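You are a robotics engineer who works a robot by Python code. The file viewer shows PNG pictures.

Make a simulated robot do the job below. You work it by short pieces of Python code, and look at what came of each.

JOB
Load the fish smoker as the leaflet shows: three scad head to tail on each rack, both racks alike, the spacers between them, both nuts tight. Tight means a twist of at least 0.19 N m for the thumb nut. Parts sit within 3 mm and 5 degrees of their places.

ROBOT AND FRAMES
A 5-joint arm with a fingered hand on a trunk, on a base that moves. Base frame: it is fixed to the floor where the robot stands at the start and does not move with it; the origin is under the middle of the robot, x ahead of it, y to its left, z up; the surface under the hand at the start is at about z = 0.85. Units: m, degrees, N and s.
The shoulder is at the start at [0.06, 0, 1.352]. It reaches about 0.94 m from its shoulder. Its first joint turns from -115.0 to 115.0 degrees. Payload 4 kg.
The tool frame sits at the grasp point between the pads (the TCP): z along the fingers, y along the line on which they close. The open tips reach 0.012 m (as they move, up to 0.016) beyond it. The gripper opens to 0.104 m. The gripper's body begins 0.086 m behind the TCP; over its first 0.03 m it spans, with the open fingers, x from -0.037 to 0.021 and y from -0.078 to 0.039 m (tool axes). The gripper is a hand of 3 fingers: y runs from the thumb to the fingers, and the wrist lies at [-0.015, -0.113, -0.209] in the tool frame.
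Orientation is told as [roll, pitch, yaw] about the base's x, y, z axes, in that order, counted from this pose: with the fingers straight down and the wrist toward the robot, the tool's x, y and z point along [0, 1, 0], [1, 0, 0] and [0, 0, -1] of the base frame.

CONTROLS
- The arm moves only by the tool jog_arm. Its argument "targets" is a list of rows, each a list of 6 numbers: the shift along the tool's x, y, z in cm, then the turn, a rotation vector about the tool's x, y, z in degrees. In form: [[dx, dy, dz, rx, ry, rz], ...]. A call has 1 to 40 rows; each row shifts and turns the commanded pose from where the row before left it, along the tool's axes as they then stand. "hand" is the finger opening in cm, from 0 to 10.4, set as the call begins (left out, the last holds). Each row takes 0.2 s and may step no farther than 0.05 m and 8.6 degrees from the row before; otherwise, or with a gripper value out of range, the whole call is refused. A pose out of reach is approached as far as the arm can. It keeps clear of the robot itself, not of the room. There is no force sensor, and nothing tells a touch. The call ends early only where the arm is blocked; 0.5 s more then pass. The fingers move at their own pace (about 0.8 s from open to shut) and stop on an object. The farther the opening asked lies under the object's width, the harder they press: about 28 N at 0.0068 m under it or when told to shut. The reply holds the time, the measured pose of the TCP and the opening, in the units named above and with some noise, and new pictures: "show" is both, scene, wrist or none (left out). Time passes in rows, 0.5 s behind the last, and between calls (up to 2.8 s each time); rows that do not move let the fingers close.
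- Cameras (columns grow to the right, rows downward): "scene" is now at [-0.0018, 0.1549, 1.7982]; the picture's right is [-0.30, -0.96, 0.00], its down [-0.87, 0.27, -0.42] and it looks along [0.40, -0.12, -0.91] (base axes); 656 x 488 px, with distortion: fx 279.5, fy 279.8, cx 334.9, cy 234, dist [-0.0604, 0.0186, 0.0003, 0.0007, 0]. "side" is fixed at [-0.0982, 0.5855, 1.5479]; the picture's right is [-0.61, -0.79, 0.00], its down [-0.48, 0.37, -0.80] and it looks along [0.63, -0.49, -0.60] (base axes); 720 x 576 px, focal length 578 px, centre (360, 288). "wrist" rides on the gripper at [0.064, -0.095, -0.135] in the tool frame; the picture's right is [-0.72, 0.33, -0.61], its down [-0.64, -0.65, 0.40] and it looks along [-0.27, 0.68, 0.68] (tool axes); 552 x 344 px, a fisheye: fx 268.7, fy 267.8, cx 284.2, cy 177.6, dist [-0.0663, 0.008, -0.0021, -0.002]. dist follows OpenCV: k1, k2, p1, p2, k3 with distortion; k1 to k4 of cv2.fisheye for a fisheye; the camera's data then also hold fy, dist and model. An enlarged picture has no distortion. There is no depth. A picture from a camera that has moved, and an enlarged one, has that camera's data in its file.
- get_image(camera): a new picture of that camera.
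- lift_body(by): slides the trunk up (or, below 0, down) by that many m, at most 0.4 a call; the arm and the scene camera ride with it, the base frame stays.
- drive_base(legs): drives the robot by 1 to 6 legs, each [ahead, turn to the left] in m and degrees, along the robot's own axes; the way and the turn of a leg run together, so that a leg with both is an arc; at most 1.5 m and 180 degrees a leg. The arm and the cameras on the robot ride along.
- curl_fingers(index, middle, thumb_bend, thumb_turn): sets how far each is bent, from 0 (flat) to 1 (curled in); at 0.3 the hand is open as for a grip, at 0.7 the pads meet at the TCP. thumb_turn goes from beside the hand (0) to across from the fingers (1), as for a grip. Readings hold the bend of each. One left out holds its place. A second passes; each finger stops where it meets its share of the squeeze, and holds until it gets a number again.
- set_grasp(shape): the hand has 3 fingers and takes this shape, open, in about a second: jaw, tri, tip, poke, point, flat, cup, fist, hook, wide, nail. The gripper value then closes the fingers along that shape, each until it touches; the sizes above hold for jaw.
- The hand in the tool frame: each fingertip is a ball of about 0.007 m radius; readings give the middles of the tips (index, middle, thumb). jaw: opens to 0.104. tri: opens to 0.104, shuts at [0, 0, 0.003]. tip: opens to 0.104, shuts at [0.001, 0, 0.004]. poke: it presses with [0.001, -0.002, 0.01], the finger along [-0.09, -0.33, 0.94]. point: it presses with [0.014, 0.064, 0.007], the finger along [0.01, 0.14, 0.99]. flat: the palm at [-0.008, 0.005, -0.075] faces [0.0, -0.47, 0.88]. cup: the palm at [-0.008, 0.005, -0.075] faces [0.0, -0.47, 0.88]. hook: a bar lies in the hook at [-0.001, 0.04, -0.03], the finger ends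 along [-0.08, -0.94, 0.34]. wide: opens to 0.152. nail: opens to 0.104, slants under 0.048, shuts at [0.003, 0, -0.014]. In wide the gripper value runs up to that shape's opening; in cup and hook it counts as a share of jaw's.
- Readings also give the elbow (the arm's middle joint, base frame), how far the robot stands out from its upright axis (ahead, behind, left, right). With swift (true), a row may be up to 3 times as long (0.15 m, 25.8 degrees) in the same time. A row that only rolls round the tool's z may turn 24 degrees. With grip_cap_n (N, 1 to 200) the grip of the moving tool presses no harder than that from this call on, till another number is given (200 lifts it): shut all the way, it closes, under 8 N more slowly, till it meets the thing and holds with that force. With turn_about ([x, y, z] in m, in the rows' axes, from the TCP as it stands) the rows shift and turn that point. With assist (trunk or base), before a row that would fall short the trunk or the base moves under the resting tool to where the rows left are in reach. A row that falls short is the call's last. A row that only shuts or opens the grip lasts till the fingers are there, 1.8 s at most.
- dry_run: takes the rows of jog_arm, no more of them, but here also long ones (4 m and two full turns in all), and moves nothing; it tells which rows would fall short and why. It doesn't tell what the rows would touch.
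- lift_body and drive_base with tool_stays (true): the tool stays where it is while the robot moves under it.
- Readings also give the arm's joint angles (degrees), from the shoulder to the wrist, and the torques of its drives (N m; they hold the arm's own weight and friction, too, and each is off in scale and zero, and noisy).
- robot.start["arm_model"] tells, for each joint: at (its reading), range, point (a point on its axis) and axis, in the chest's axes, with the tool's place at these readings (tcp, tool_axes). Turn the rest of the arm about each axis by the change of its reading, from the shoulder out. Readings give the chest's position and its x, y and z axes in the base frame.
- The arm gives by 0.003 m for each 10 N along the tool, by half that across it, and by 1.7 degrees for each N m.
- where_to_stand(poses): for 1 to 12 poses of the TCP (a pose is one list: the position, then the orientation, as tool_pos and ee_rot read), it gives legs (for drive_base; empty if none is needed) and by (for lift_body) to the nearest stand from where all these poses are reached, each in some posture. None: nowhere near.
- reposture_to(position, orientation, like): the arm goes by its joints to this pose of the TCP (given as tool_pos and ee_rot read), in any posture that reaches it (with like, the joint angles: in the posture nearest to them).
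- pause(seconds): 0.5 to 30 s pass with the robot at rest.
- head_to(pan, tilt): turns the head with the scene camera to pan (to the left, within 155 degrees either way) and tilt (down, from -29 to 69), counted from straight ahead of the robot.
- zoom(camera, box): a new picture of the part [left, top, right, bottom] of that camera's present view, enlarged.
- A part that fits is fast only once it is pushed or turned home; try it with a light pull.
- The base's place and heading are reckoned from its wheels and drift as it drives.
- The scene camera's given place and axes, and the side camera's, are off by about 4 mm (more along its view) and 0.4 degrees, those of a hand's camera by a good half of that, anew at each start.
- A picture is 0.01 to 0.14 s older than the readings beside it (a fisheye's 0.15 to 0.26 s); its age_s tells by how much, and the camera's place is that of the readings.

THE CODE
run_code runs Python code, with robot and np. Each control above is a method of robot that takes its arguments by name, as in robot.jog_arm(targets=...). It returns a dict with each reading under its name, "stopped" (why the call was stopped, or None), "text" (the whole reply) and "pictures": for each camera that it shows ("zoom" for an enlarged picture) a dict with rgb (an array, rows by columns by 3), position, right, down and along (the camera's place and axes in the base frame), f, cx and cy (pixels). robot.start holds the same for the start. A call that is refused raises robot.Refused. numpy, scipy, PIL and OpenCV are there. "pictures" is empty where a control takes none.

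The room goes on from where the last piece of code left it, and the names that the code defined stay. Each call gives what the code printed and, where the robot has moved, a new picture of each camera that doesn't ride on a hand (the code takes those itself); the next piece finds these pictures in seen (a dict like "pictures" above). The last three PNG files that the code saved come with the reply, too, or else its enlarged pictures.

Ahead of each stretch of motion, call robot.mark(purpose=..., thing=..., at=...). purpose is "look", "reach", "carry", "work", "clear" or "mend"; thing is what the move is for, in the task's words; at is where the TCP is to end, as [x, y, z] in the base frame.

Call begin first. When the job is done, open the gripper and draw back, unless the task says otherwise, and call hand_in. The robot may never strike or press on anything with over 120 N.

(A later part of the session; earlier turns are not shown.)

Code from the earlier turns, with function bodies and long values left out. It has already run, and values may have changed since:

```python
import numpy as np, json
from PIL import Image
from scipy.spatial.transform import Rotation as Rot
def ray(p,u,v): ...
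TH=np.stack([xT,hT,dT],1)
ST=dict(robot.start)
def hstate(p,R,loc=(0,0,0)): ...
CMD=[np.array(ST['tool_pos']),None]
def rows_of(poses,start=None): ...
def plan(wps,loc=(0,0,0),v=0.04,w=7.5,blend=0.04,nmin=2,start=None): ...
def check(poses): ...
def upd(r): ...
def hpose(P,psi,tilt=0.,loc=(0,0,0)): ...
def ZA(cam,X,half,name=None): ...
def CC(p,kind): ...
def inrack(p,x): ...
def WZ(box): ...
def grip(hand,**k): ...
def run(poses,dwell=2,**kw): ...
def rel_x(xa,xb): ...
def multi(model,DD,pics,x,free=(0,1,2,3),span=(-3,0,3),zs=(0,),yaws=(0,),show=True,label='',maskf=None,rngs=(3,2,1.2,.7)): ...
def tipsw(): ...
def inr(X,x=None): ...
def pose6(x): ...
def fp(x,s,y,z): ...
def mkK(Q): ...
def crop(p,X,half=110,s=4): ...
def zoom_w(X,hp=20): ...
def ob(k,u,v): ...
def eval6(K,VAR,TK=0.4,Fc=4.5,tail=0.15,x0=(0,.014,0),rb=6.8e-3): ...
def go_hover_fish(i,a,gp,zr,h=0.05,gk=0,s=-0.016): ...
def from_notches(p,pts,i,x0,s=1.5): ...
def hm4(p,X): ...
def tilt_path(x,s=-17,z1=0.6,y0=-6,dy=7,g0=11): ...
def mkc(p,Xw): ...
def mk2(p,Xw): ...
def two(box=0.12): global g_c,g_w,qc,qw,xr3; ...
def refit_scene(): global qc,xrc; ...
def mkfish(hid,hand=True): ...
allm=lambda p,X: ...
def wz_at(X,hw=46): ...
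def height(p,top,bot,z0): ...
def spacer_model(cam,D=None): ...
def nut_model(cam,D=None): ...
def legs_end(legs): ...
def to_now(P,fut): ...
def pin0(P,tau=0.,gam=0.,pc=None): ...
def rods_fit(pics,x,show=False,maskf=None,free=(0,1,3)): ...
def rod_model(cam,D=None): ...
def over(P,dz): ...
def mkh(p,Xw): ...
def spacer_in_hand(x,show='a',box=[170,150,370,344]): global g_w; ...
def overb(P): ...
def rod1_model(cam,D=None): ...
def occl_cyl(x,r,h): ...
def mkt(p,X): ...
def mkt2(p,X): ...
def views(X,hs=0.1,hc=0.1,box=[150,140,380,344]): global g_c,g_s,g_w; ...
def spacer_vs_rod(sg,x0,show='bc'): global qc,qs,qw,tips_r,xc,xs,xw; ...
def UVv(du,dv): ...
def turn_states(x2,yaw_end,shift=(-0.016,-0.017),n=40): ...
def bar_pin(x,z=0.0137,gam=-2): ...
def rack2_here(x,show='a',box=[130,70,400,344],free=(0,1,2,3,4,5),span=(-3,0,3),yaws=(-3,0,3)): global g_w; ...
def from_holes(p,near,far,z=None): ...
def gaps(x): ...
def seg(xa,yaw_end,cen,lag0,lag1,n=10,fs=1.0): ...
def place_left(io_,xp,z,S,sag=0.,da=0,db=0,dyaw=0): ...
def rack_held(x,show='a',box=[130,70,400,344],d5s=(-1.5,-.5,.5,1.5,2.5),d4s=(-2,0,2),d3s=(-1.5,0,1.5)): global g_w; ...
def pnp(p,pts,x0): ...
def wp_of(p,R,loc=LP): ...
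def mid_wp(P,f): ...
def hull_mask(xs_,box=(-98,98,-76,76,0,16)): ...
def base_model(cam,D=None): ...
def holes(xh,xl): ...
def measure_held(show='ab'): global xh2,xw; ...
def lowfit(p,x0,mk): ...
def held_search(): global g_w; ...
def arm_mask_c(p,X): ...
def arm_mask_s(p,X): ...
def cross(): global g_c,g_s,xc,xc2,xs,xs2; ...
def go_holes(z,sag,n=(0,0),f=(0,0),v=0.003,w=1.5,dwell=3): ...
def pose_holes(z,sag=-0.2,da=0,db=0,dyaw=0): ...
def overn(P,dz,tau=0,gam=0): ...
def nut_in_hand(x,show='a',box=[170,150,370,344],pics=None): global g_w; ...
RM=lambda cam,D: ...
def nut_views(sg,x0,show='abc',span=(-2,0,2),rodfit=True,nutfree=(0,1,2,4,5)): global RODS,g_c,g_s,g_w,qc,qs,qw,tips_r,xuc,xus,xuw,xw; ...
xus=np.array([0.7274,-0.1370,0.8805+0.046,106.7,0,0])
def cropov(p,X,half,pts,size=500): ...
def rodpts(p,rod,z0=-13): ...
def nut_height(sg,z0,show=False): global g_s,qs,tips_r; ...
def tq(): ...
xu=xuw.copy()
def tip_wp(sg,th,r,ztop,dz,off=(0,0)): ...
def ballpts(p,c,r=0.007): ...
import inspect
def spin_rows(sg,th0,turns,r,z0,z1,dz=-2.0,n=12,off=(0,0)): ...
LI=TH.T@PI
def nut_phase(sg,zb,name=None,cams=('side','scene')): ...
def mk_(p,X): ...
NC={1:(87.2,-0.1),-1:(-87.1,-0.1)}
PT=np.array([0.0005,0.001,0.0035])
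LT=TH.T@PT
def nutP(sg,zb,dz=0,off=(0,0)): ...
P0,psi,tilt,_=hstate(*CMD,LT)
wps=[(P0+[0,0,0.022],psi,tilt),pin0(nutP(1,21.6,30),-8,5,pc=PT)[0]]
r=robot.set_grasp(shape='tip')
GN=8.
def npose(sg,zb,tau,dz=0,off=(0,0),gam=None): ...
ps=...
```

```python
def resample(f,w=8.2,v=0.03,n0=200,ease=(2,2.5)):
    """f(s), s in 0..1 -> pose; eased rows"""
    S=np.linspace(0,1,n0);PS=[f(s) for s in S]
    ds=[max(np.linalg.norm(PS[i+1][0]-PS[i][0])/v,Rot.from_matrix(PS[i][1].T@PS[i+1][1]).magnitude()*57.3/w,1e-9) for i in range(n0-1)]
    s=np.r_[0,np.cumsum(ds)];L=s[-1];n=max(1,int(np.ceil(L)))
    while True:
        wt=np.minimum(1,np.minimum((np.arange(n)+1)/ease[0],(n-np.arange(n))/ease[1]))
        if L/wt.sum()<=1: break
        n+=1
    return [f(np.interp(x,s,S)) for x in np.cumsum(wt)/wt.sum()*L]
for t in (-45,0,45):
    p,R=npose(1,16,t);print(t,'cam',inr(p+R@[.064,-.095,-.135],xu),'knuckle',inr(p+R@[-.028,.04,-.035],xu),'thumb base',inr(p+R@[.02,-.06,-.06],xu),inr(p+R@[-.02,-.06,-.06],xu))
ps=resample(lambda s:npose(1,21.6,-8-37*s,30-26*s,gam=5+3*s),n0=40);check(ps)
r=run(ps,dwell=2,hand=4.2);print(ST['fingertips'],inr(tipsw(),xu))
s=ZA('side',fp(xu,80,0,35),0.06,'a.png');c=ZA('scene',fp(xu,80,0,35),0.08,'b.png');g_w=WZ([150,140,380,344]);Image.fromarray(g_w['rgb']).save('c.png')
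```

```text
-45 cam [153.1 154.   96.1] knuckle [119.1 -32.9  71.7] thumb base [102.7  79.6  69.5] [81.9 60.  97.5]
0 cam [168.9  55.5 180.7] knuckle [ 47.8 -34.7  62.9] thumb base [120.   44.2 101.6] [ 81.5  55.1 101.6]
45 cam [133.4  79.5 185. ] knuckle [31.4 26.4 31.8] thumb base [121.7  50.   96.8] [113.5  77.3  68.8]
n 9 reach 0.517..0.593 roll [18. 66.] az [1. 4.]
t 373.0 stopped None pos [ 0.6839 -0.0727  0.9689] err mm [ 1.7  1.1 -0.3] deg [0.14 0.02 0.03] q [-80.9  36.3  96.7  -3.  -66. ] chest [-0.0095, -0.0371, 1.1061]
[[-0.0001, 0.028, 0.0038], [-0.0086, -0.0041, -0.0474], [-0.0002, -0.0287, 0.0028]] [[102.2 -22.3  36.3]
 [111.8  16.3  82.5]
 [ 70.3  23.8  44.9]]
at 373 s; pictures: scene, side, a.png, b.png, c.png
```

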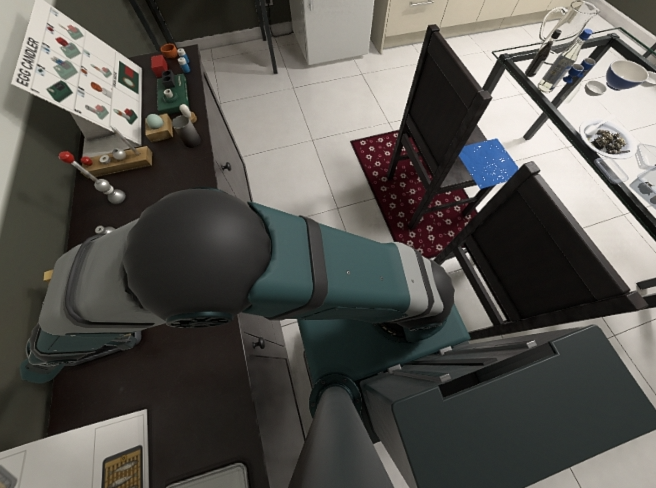

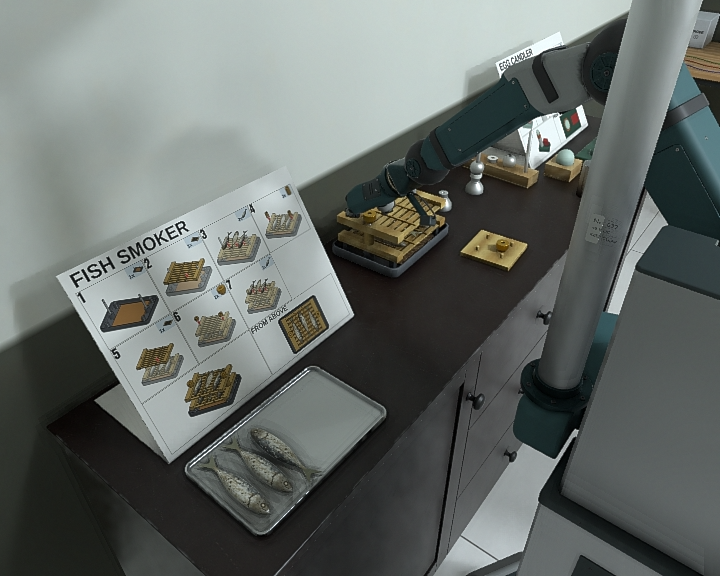

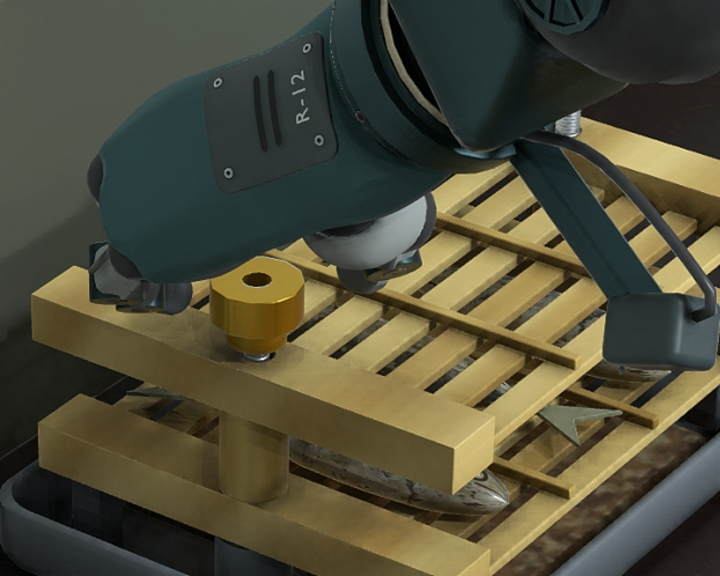

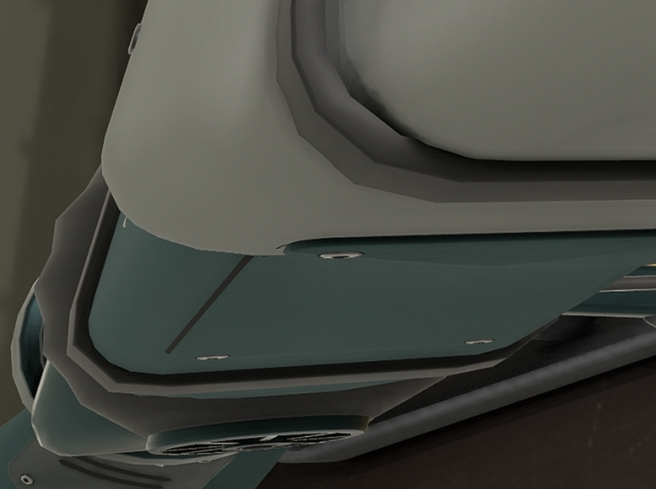

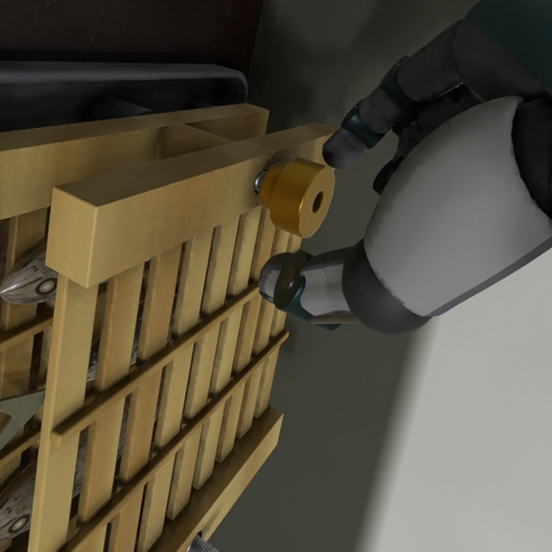

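```python
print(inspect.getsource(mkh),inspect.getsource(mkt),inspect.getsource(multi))
PT=np.array([0.0,-0.0003,0.0037]);LT=TH.T@PT
def wfit(sg,zb,show=False,free=(0,1,2,3)):
    global g_w,xuw
    g_w=WZ([150,140,380,344]);mo=occl_cyl(np.r_[fp(xu,*NC[sg],zb),xu[3:]],16,22)
    xuw=multi(RM,{},[g_w],xu,free=free,span=(-2,0,2),maskf=lambda p,X:mkh(p,X)&mo(p,X),show=show,rngs=(2.5,1.5,1,.7),label='w')
    t=inr(tipsw(),xuw);print('tips',t[[0,2]].tolist(),'mid-nut',np.round((t[0]+t[2])/2-np.r_[NC[sg],zb+14.2],1))
wfit(1,21.6,'a')
```

```text
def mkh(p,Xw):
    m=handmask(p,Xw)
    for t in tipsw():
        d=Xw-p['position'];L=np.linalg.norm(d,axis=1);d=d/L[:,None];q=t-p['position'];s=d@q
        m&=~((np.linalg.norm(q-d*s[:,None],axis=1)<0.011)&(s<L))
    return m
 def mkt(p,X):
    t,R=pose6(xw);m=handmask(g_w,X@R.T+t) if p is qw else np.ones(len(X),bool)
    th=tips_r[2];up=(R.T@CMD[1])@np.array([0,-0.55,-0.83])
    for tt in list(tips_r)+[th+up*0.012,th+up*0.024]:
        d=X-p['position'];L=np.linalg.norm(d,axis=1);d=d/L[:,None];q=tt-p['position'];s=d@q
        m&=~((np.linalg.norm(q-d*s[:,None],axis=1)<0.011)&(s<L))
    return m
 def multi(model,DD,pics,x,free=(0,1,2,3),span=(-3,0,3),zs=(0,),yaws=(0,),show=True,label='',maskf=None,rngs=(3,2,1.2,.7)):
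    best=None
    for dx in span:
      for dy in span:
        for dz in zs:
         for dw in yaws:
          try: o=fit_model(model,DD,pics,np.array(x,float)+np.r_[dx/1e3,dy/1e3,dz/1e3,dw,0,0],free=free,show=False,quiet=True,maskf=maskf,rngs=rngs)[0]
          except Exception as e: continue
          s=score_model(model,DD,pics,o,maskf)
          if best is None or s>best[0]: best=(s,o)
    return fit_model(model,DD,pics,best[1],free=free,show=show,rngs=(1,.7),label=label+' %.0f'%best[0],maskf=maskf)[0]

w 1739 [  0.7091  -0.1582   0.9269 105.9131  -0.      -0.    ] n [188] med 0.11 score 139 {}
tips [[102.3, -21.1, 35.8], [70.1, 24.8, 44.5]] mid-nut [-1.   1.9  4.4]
at 373 s; pictures: a.png
```

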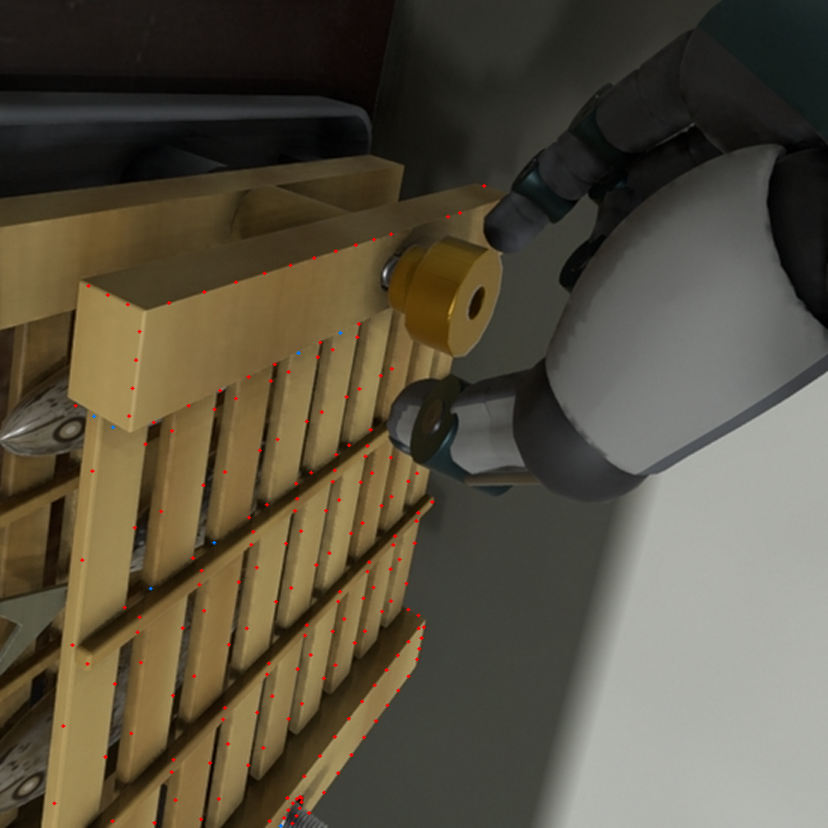

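```python
OFF={1:np.array([0.2,-0.6]),-1:np.array([0.2,-0.6])}
r=run([npose(1,21.6,-45,1.5,OFF[1]),npose(1,21.6,-45,0,OFF[1])],dwell=0)
robot.mark(purpose='work',thing='left thumb nut (screw it down)',at=[float(v) for v in nutP(1,21.6)])
r=grip(0,grip_cap_n=16)
ps=resample(lambda s:npose(1,21.6-0.3*s,-45+90*s,0,OFF[1]),n0=60);check(ps)
r=run(ps,dwell=1);print(ST['fingertips'],tq(),ST['width'])
top3=nut_phase(1,21.4,'a.png');z=nut_height(1,20.5);s=ZA('side',fp(xu,80,0,35),0.06,'b.png');wfit(1,21.3);Image.fromarray(g_w['rgb']).save('c.png')
```

```text
t 373.6 stopped None pos [ 0.6834 -0.072   0.9645] err mm [ 0.3  0.1 -0.3] deg [ 0.14  0.02 -0.1 ] q [-80.9  36.9  96.6  -3.5 -65.9] chest [-0.0095, -0.0371, 1.1061]
t 375.3 width 0.0207 tips [[0.7, 18.2, 4.6], [-9.4, -2.3, -52.9], [0.9, -19.4, 2.6]] pos [0.6842, -0.0721, 0.9634] [  1.16 -18.61  -6.76  -0.5   -0.03]
n 20 reach 0.498..0.605 roll [ 63. -66.] az [ 4. -2.]
t 379.7 stopped None pos [ 0.6845 -0.078   0.9636] err mm [ 1.3 -1.5 -0.9] deg [ 0.13 -0.15  0.03] q [-75.1  36.8 101.3  -8.3  66. ] chest [-0.0092, -0.037, 1.1061]
[[0.0032, 0.017, 0.0049], [-0.0091, -0.0017, -0.0598], [-0.0002, -0.0185, 0.0031]] [  1.18 -19.49  -8.7   -1.19   0.  ] 0.0195
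nut bottom over rack top 5.2 mm, b 0.1, score 22
w 725 [  0.7062  -0.1573   0.9272 104.8243  -0.      -0.    ] n [73] med 0.16 score 44 {}
tips [[71.6, -10.9, 33.8], [101.7, 7.9, 37.6]] mid-nut [-0.5 -1.4  0.2]
at 380 s; pictures: scene, side, a.png, b.png, c.png
```

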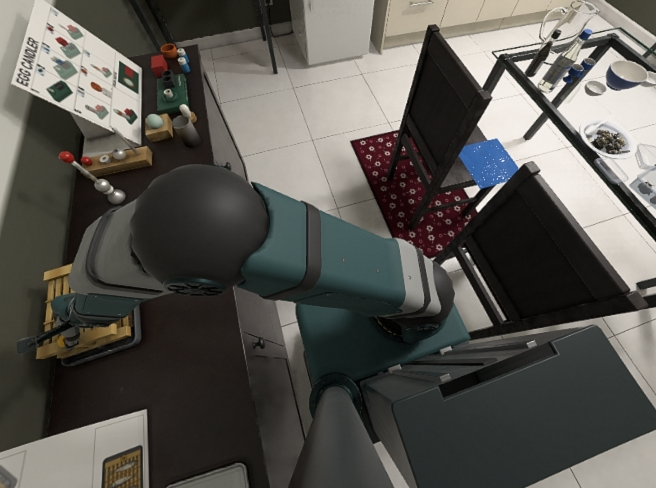

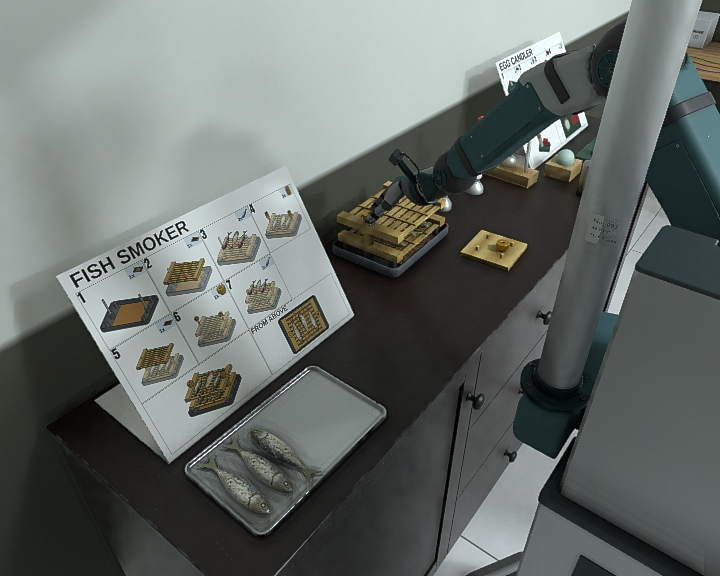

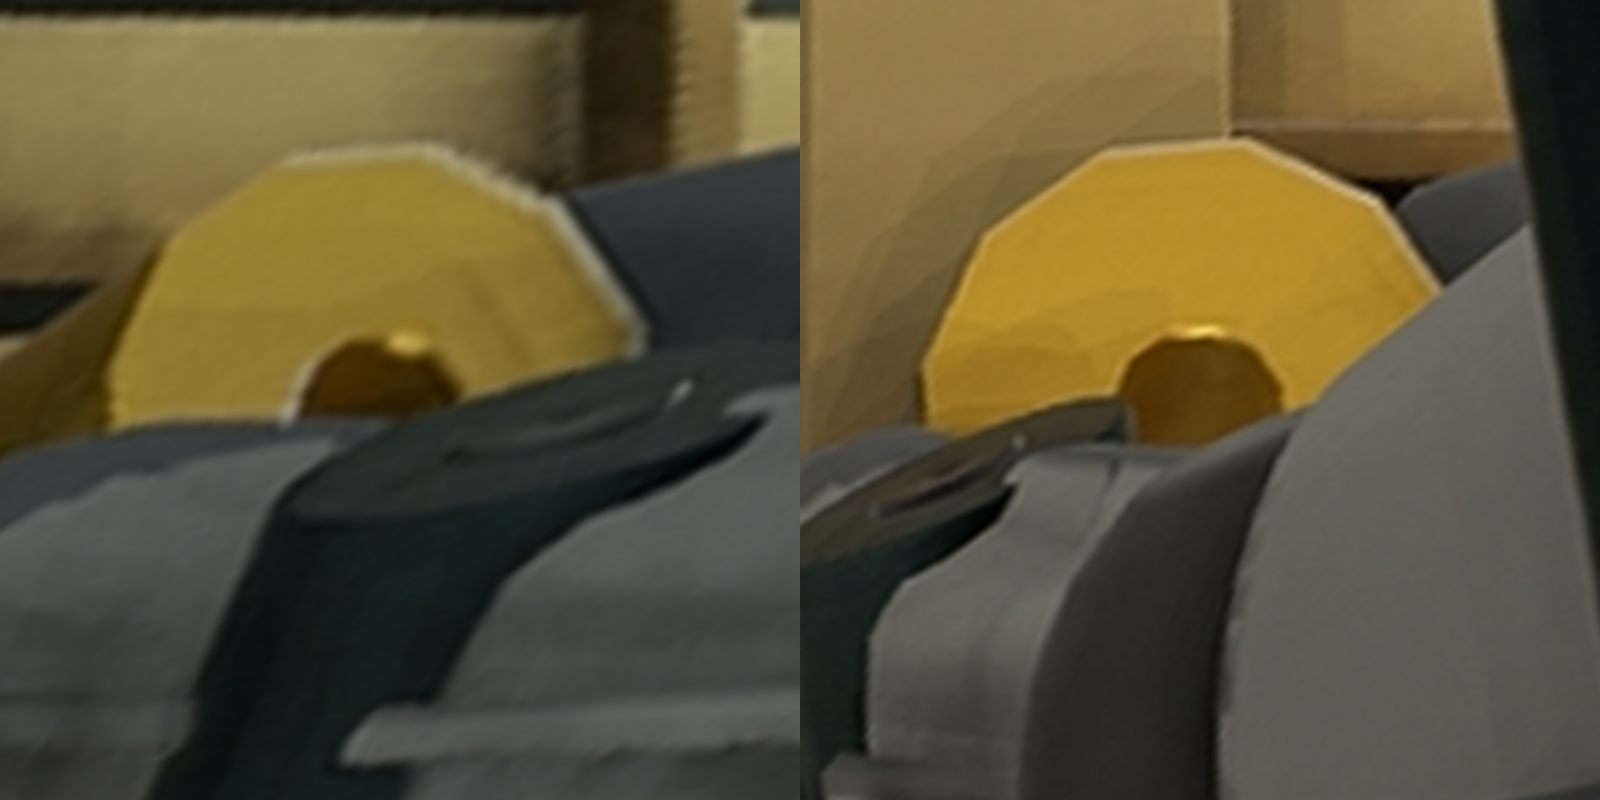

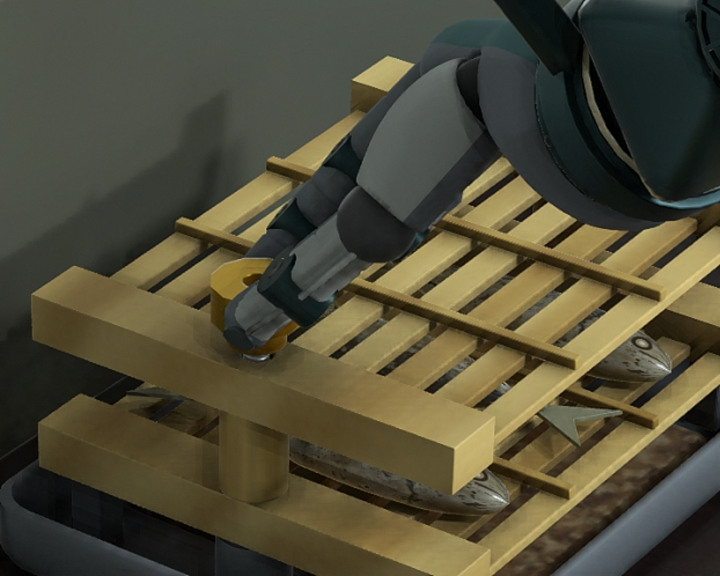

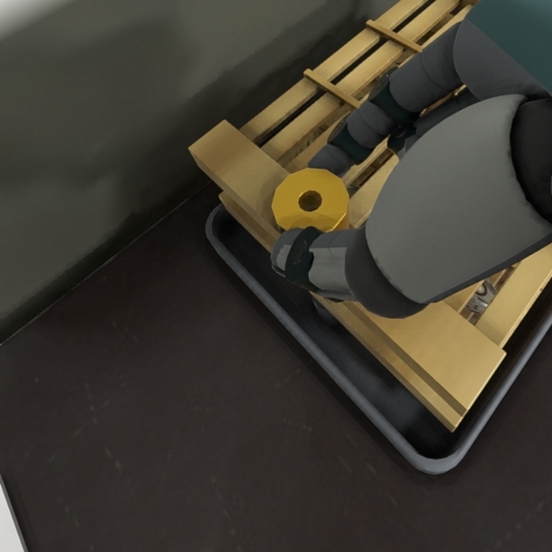

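```python
PJ=np.array([0.0005,0.0605,0.002]);LJ=TH.T@PJ;GJ=-10.
def rimP(sg,zb,th,ra,rb,off=(0,0)): return nutP(sg,zb,0,(off[0]+ra*np.cos(np.radians(th)),off[1]+rb*np.sin(np.radians(th))))
def rimpose(sg,zb,th,ra,rb,tau=0,gam=None,off=(0,0),dz=0): return hpose(*pin0(rimP(sg,zb+dz,th,ra,rb,off),tau,GJ if gam is None else gam,pc=PJ)[0],LJ)
p,R=CMD;ti=inr(p+R@PJ,xu);print('open index would be at',ti)
th0=np.degrees(np.arctan2(ti[1]-NC[1][1],ti[0]-NC[1][0]));r0=np.hypot(ti[1]-NC[1][1],ti[0]-NC[1][0]);dz0=ti[2]-35.5
def f(s):
    rr=r0+(25-r0)*s
    return rimpose(1,21.3,th0+(-80-th0)*s,rr,rr,45*(1-s),8+(GJ-8)*s,dz=dz0*(1-s)**2+6*np.sin(np.pi*s))
ps=resample(f,n0=40);check(ps)
op=np.array([[0.0008,0.0589,0.0022],[-0.0087,-0.0045,-0.0481],[0.0013,-0.0548,0.0031]])
for p in ps: print(inr(p[0]+op@p[1].T,xu)[[0,2]].tolist(),inr(p[0]+p[1]@[.064,-.095,-.135],xu))
```

```text
open index would be at [ 32.1 -25.1  28.6]
n 10 reach 0.496..0.523 roll [-63.   0.] az [-1.  1.]
[[37.8, -28.1, 30.8], [139.0, 22.1, 44.1]] [138.2  73.7 192.3]
[[46.3, -33.0, 34.3], [143.1, 26.0, 43.2]] [149.6  68.3 194.2]
[[54.6, -35.9, 37.0], [145.6, 32.0, 41.7]] [160.6  67.2 193.9]
[[62.5, -37.1, 38.8], [146.4, 39.6, 39.5]] [170.7  70.  191.5]
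[[69.8, -36.8, 39.8], [145.3, 48.2, 36.5]] [179.6  76.3 187. ]
[[76.5, -35.3, 39.9], [142.3, 57.2, 32.6]] [186.9  85.5 180.3]
[[82.5, -32.6, 39.1], [137.5, 66.2, 27.8]] [192.6  97.3 171.4]
[[87.6, -28.9, 37.6], [131.1, 75.0, 22.2]] [196.4 111.2 160.2]
[[90.9, -25.3, 36.0], [124.9, 81.5, 17.1]] [198.1 123.5 149.4]
[[92.2, -23.3, 35.0], [121.5, 84.6, 14.4]] [198.5 129.9 143.4]
at 380 s; pictures: none, as the robot has not moved
```

```python
r=grip(10.4)
r=run(ps,dwell=1);print(ST['fingertips'],tq(),inr(tipsw(),xu)[0])
wfit(1,21.3);Image.fromarray(g_w['rgb']).save('c.png');z=nut_height(1,20.5);s=ZA('side',fp(xu,80,0,35),0.06,'b.png');top4=nut_phase(1,21.3,'a.png')
```

```text
t 384.9 width 0.0986 tips [[-0.6, 58.9, 1.8], [-9.2, -3.8, -46.8], [0.2, -58.1, 2.1]] pos [0.6834, -0.0767, 0.9637] [  0.81 -18.26  -7.82  -1.01  -0.09]
t 387.4 stopped None pos [ 0.6467 -0.0659  0.9545] err mm [-0.  -0.5  1. ] deg [-0.09 -0.2   0.06] q [-78.1  33.7 101.9  -2.6  -0.1] chest [-0.0095, -0.0371, 1.1061]
[[0.0, 0.06, 0.002], [-0.0092, -0.0038, -0.0468], [0.0002, -0.0581, 0.0021]] [  0.49 -16.6   -7.02  -0.4   -0.1 ] [ 91.2 -24.1  35.4]
w 716 [  0.7092  -0.1572   0.9264 106.3592  -0.      -0.    ] n [79] med 0.15 score 45 {}
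tips [[90.2, -23.3, 35.5], [120.6, 89.0, 14.9]] mid-nut [ 18.2  33.  -10.3]
nut bottom over rack top 5.1 mm, b 0.0, score 58
at 387 s; pictures: scene, side, c.png, b.png, a.png
```

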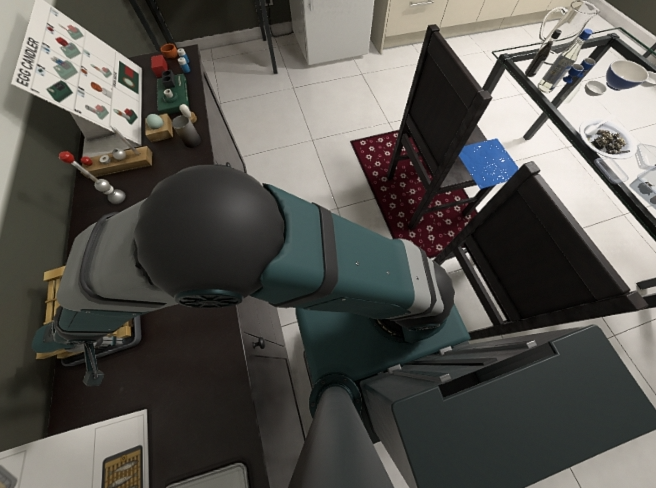

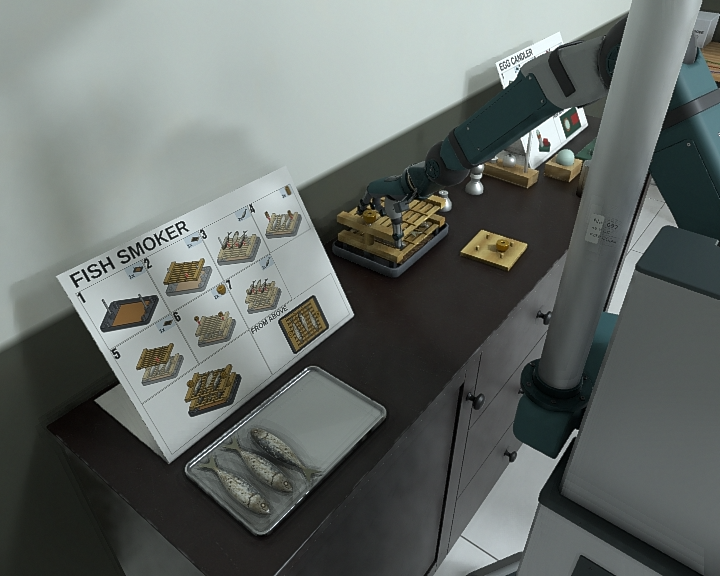

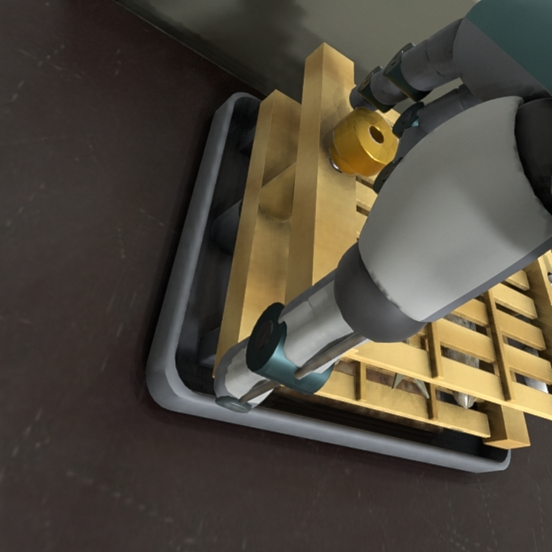

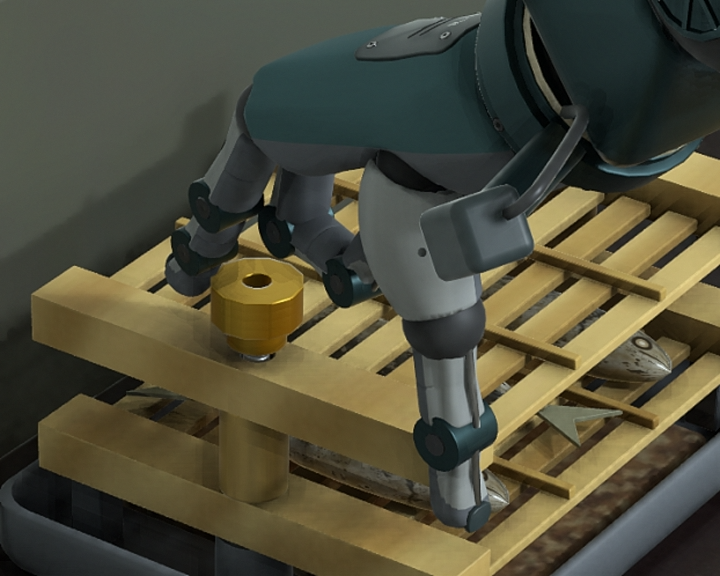

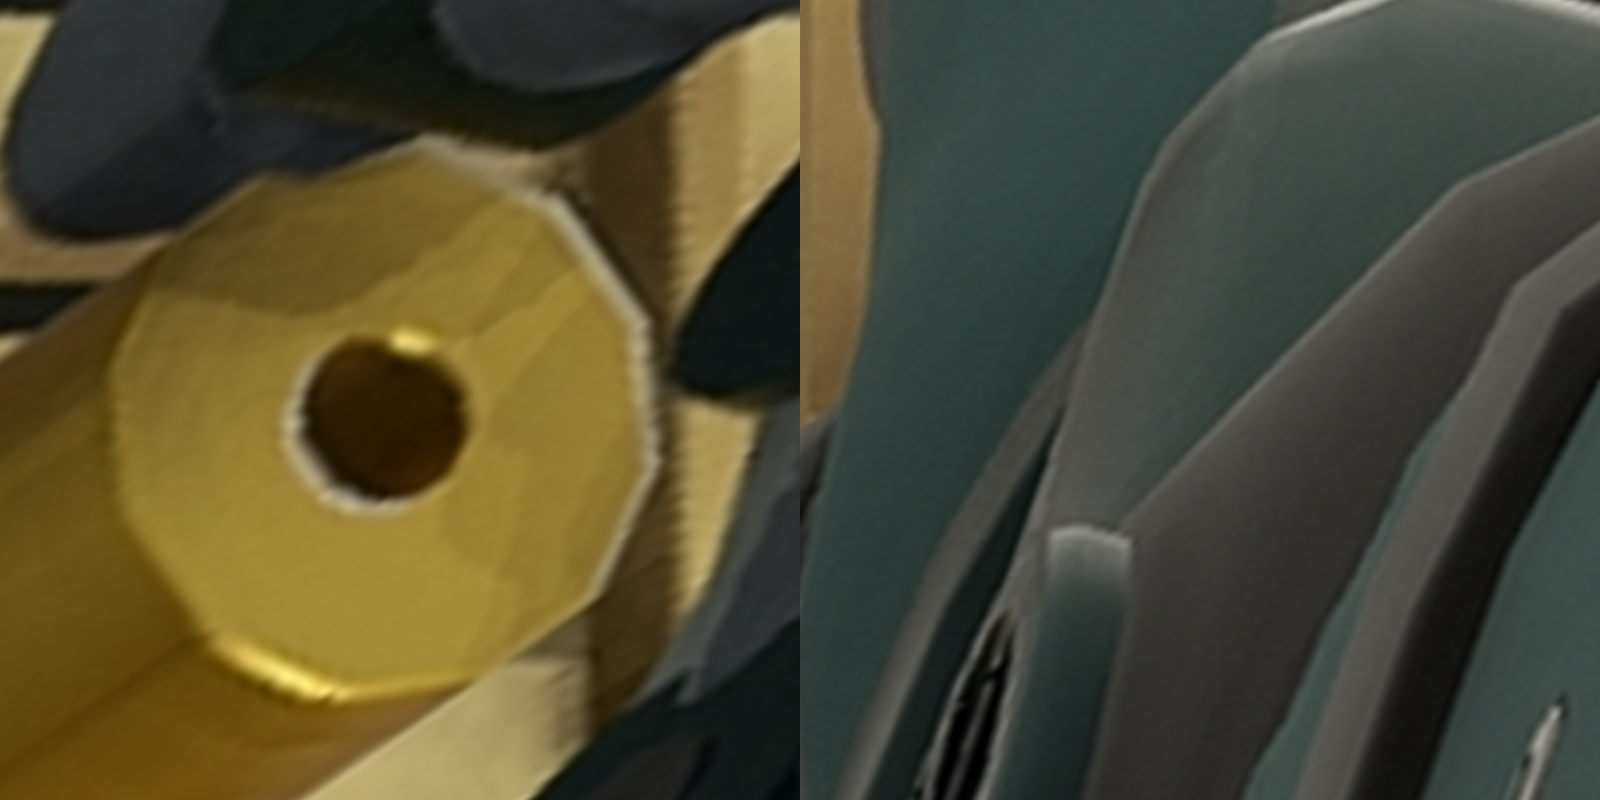

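```python
q=inrack(CC(s,'side'),xus);tx,Rx=pose6(xu)
pr=Rx.T@(CMD[0]-tx);Rr=Rx.T@CMD[1]
for nm,(u,v),x0 in (('mid DIP',(341,285),-0.002),('mid PIP',(274,232),-0.002),('idx DIP',(183,250),0.007),('idx PIP',(200,205),0.008),('idx tip',(187,274),0.0),('thumb tip',(455,505),0.0)):
    o,d=ray(q,u,v);n=Rr[:,0];k=((pr+n*x0-o)@n)/(d@n);X=o+k*d;print(nm,np.round(1000*X,1),np.round(1000*Rr.T@(X-pr),1))
```

```text
mid DIP [106.8  42.3  62.9] [ -2.   -2.4 -36.9]
mid PIP [99.3 14.2 67.2] [ -2.   27.  -36.1]
idx DIP [100.3 -17.   51.7] [  7.   53.8 -15.7]
idx PIP [103.6  -8.6  70.6] [  8.   48.2 -35.8]
idx tip [ 91.8 -21.8  38.3] [-0.  58.2 -1.2]
thumb tip [122.1  92.   16.4] [ -0.  -61.7  -0.2]
at 387 s; pictures: none, as the robot has not moved
```

```python
OJ=(0.6,-0.8)
ps=[rimpose(1,21.1,-85,19,19.5,off=OJ),rimpose(1,21.1,-95,14.5,16,off=OJ)]+[rimpose(1,21.1-0.9*k/7,-95-24*k,13.8,15.3,off=OJ) for k in range(1,8)]
r=run(ps,dwell=1);print(ST['fingertips'],tq(),inr(tipsw(),xu)[0])
wfit(1,20.3);Image.fromarray(g_w['rgb']).save('c.png');z=nut_height(1,19.5);s=ZA('side',fp(xu,80,0,35),0.06,'b.png');top5=nut_phase(1,z,'a.png')
```

```text
t 389.8 stopped None pos [ 0.6107 -0.0802  0.9515] err mm [-0.1 -0.  -0.9] deg [ 0.3   0.2  -0.17] q [-76.7  29.3 109.9  -6.    0.2] chest [-0.0097, -0.0371, 1.1061]
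[[0.0012, 0.0505, 0.0042], [-0.0092, -0.0038, -0.0468], [-0.0002, -0.0601, 0.0012]] [ -0.13 -16.66  -8.72  -1.32  -0.04] [89.4 23.2 30.5]
w 340 [  0.7074  -0.1576   0.9271 106.8439  -0.      -0.    ] n [41] med 0.14 score 25 {}
tips [[88.6, 21.4, 29.9], [119.0, 126.6, 13.6]] mid-nut [ 16.6  74.1 -12.8]
nut bottom over rack top 4.8 mm, b 1.6, score 55
at 393 s; pictures: scene, side, c.png, b.png, a.png
```

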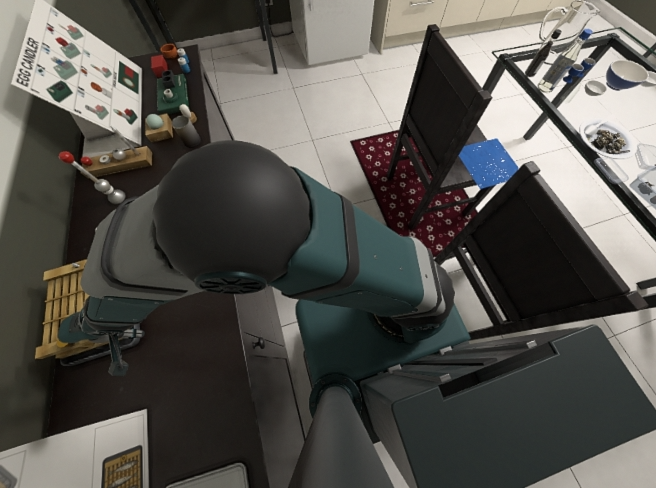

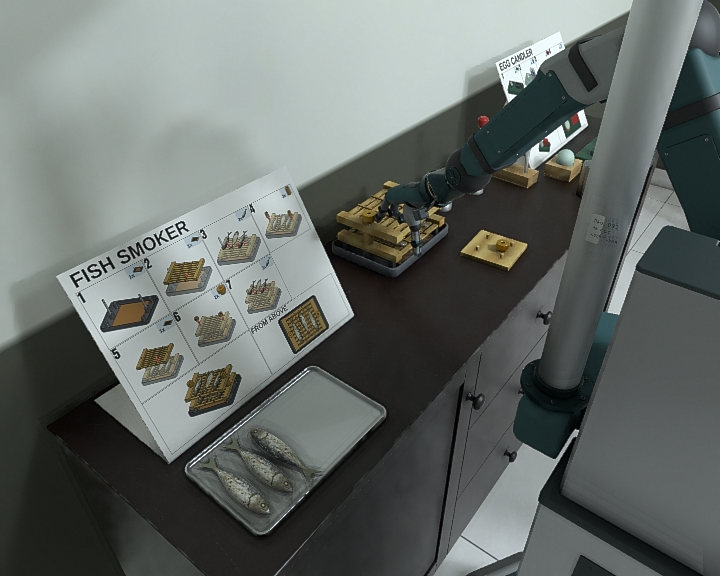

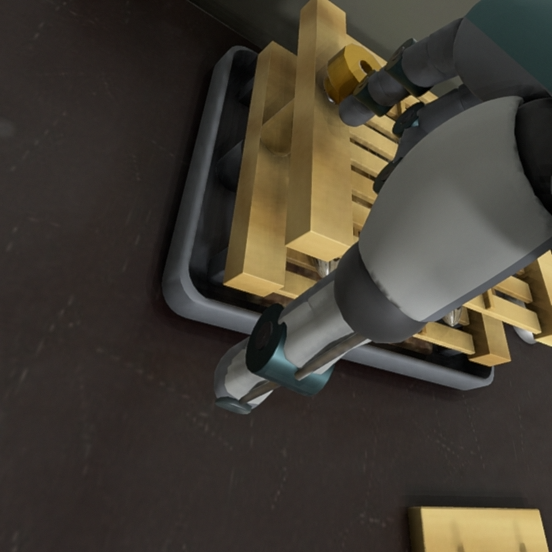

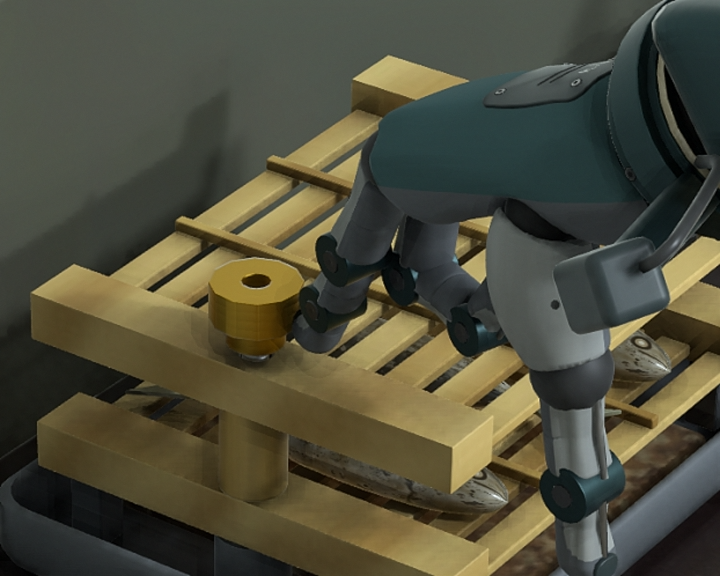

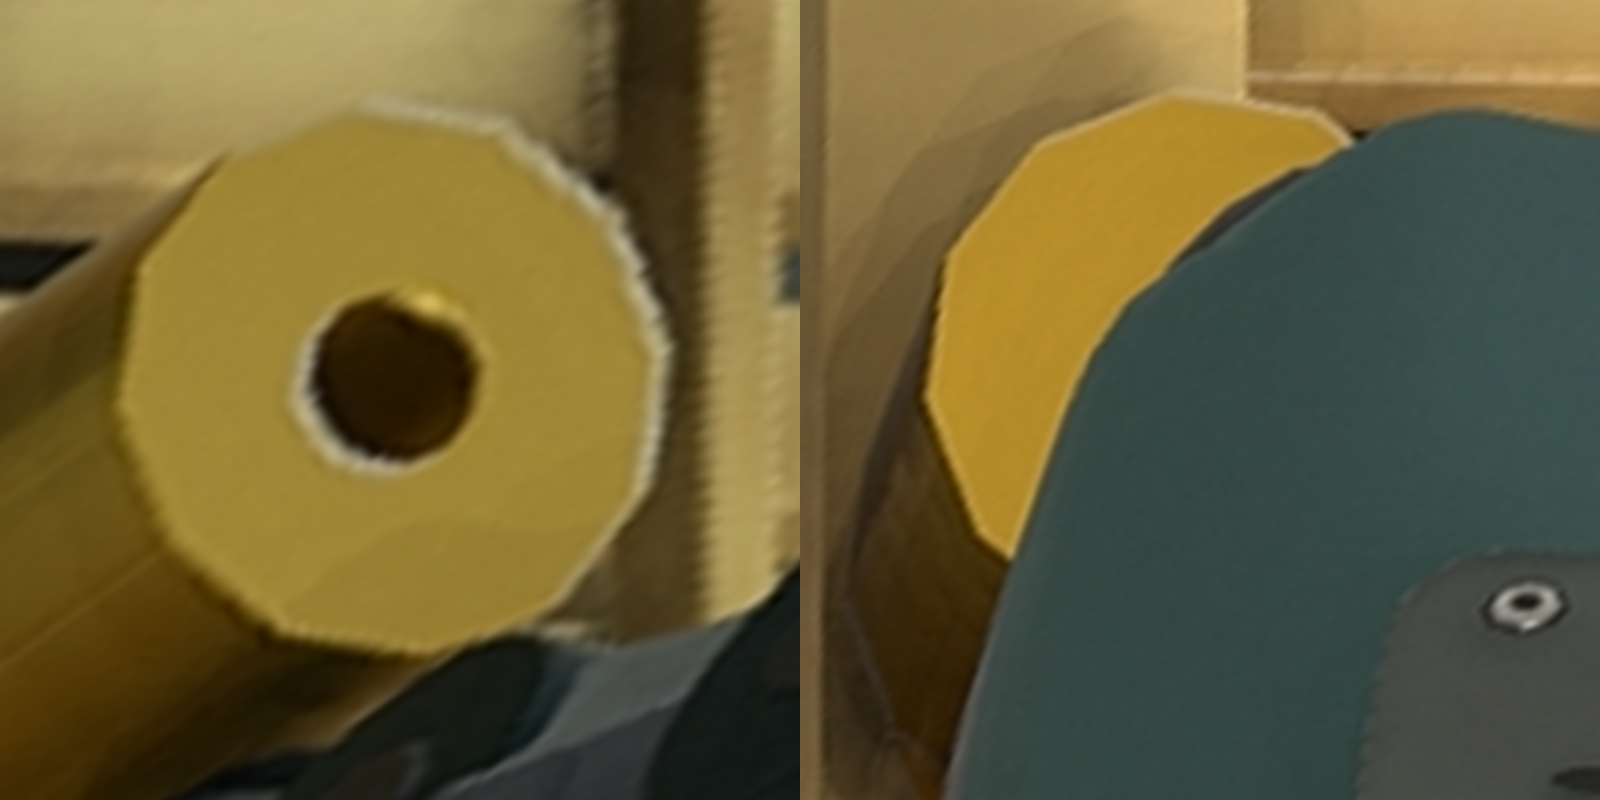

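```python
P0,psi,tilt,_=hstate(*CMD,LT)
ub=pose6(xu)[1][:,1]
wps=[(P0+[0,0,0.026]+ub*0.004,psi,tilt-3),pin0(nutP(1,20.8,24),-24,9,pc=PT)[0]]
ps=plan(wps,LT,v=0.03,w=8.2,blend=0.012);check(ps)
for p in ps: print(inr(p[0]+np.array(ST['fingertips'])@p[1].T,xu)[[0,2]].tolist())
```

```text
n 9 reach 0.464..0.581 roll [ 0. 44.] az [-0.  3.]
[[89.4, 24.6, 39.9], [118.7, 130.4, 26.0]]
[[90.6, 20.3, 53.1], [114.8, 127.8, 43.7]]
[[93.3, 7.8, 54.1], [106.7, 117.5, 48.4]]
[[96.1, -4.3, 53.8], [98.5, 106.3, 52.3]]
[[98.8, -15.8, 53.2], [90.4, 94.5, 56.5]]
[[101.4, -26.6, 52.3], [82.3, 82.0, 61.0]]
[[103.8, -36.9, 51.3], [74.6, 68.9, 65.8]]
[[105.2, -43.4, 50.5], [69.5, 59.7, 69.0]]
[[105.9, -46.5, 50.1], [67.1, 55.0, 70.7]]
at 393 s; pictures: none, as the robot has not moved
```

```python
robot.mark(purpose='reach',thing='left thumb nut',at=[float(v) for v in nutP(1,20.8)])
r=run(ps,dwell=2);print(ST['fingertips'])
def refit_side(sg,show=False):
    global xus,xu
    g=CC(ZA('side',fp(xu,sg*75,0,20)+[0.017,0.02,0],0.09),'side');old=xus.copy()
    mo=occl_cyl(np.r_[fp(xus,*NC[sg],19),xus[3:]],16,24)
    xus=multi(RM,{},[g],xus,free=(0,1,3),span=(-1,0,1),show=show,maskf=mo,rngs=(2,1.2,.7),label='s')
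    d=rel_x(old,xus);print('rack moved (side)',np.round(1000*d[:3],2),round(d[3],2),'at rod',inr(fp(xus,*NC[sg],0),old)-np.r_[NC[sg],0]);return old
old=refit_side(1,'a');wfit(1,20.8,'b');print(xu,xuw,xus);z=nut_height(1,19.5)
```

```text
t 395.0 stopped None pos [ 0.6852 -0.073   0.9892] err mm [ 1.3 -0.1  0.4] deg [-0.08 -0.06  0.09] q [-79.8  39.7  79.6  25.2 -44. ] chest [-0.0096, -0.0371, 1.1061]
[[0.0002, 0.0598, 0.0022], [-0.0092, -0.0038, -0.0468], [0.0004, -0.059, 0.0017]]
s 1888 [  0.7284  -0.1362   0.9265 106.2081   0.       0.    ] n [206] med 0.12 score 140 {}
rack moved (side) [-0.69 -1.42  0.  ] -0.56 at rod [-0.7 -2.3  0. ]
w 1822 [  0.7107  -0.1573   0.9264 105.4383  -0.      -0.    ] n [188] med 0.11 score 133 {}
tips [[109.5, -51.5, 51.0], [66.5, 57.6, 70.0]] mid-nut [ 0.8  3.2 25.5]
[  0.7085  -0.1584   0.9265 106.2457  -0.      -0.    ] [  0.7107  -0.1573   0.9264 105.4383  -0.      -0.    ] [  0.7284  -0.1362   0.9265 106.2081   0.       0.    ]
nut bottom over rack top 4.5 mm, b -0.1, score 62
at 395 s; pictures: scene, side, a.png, b.png
```

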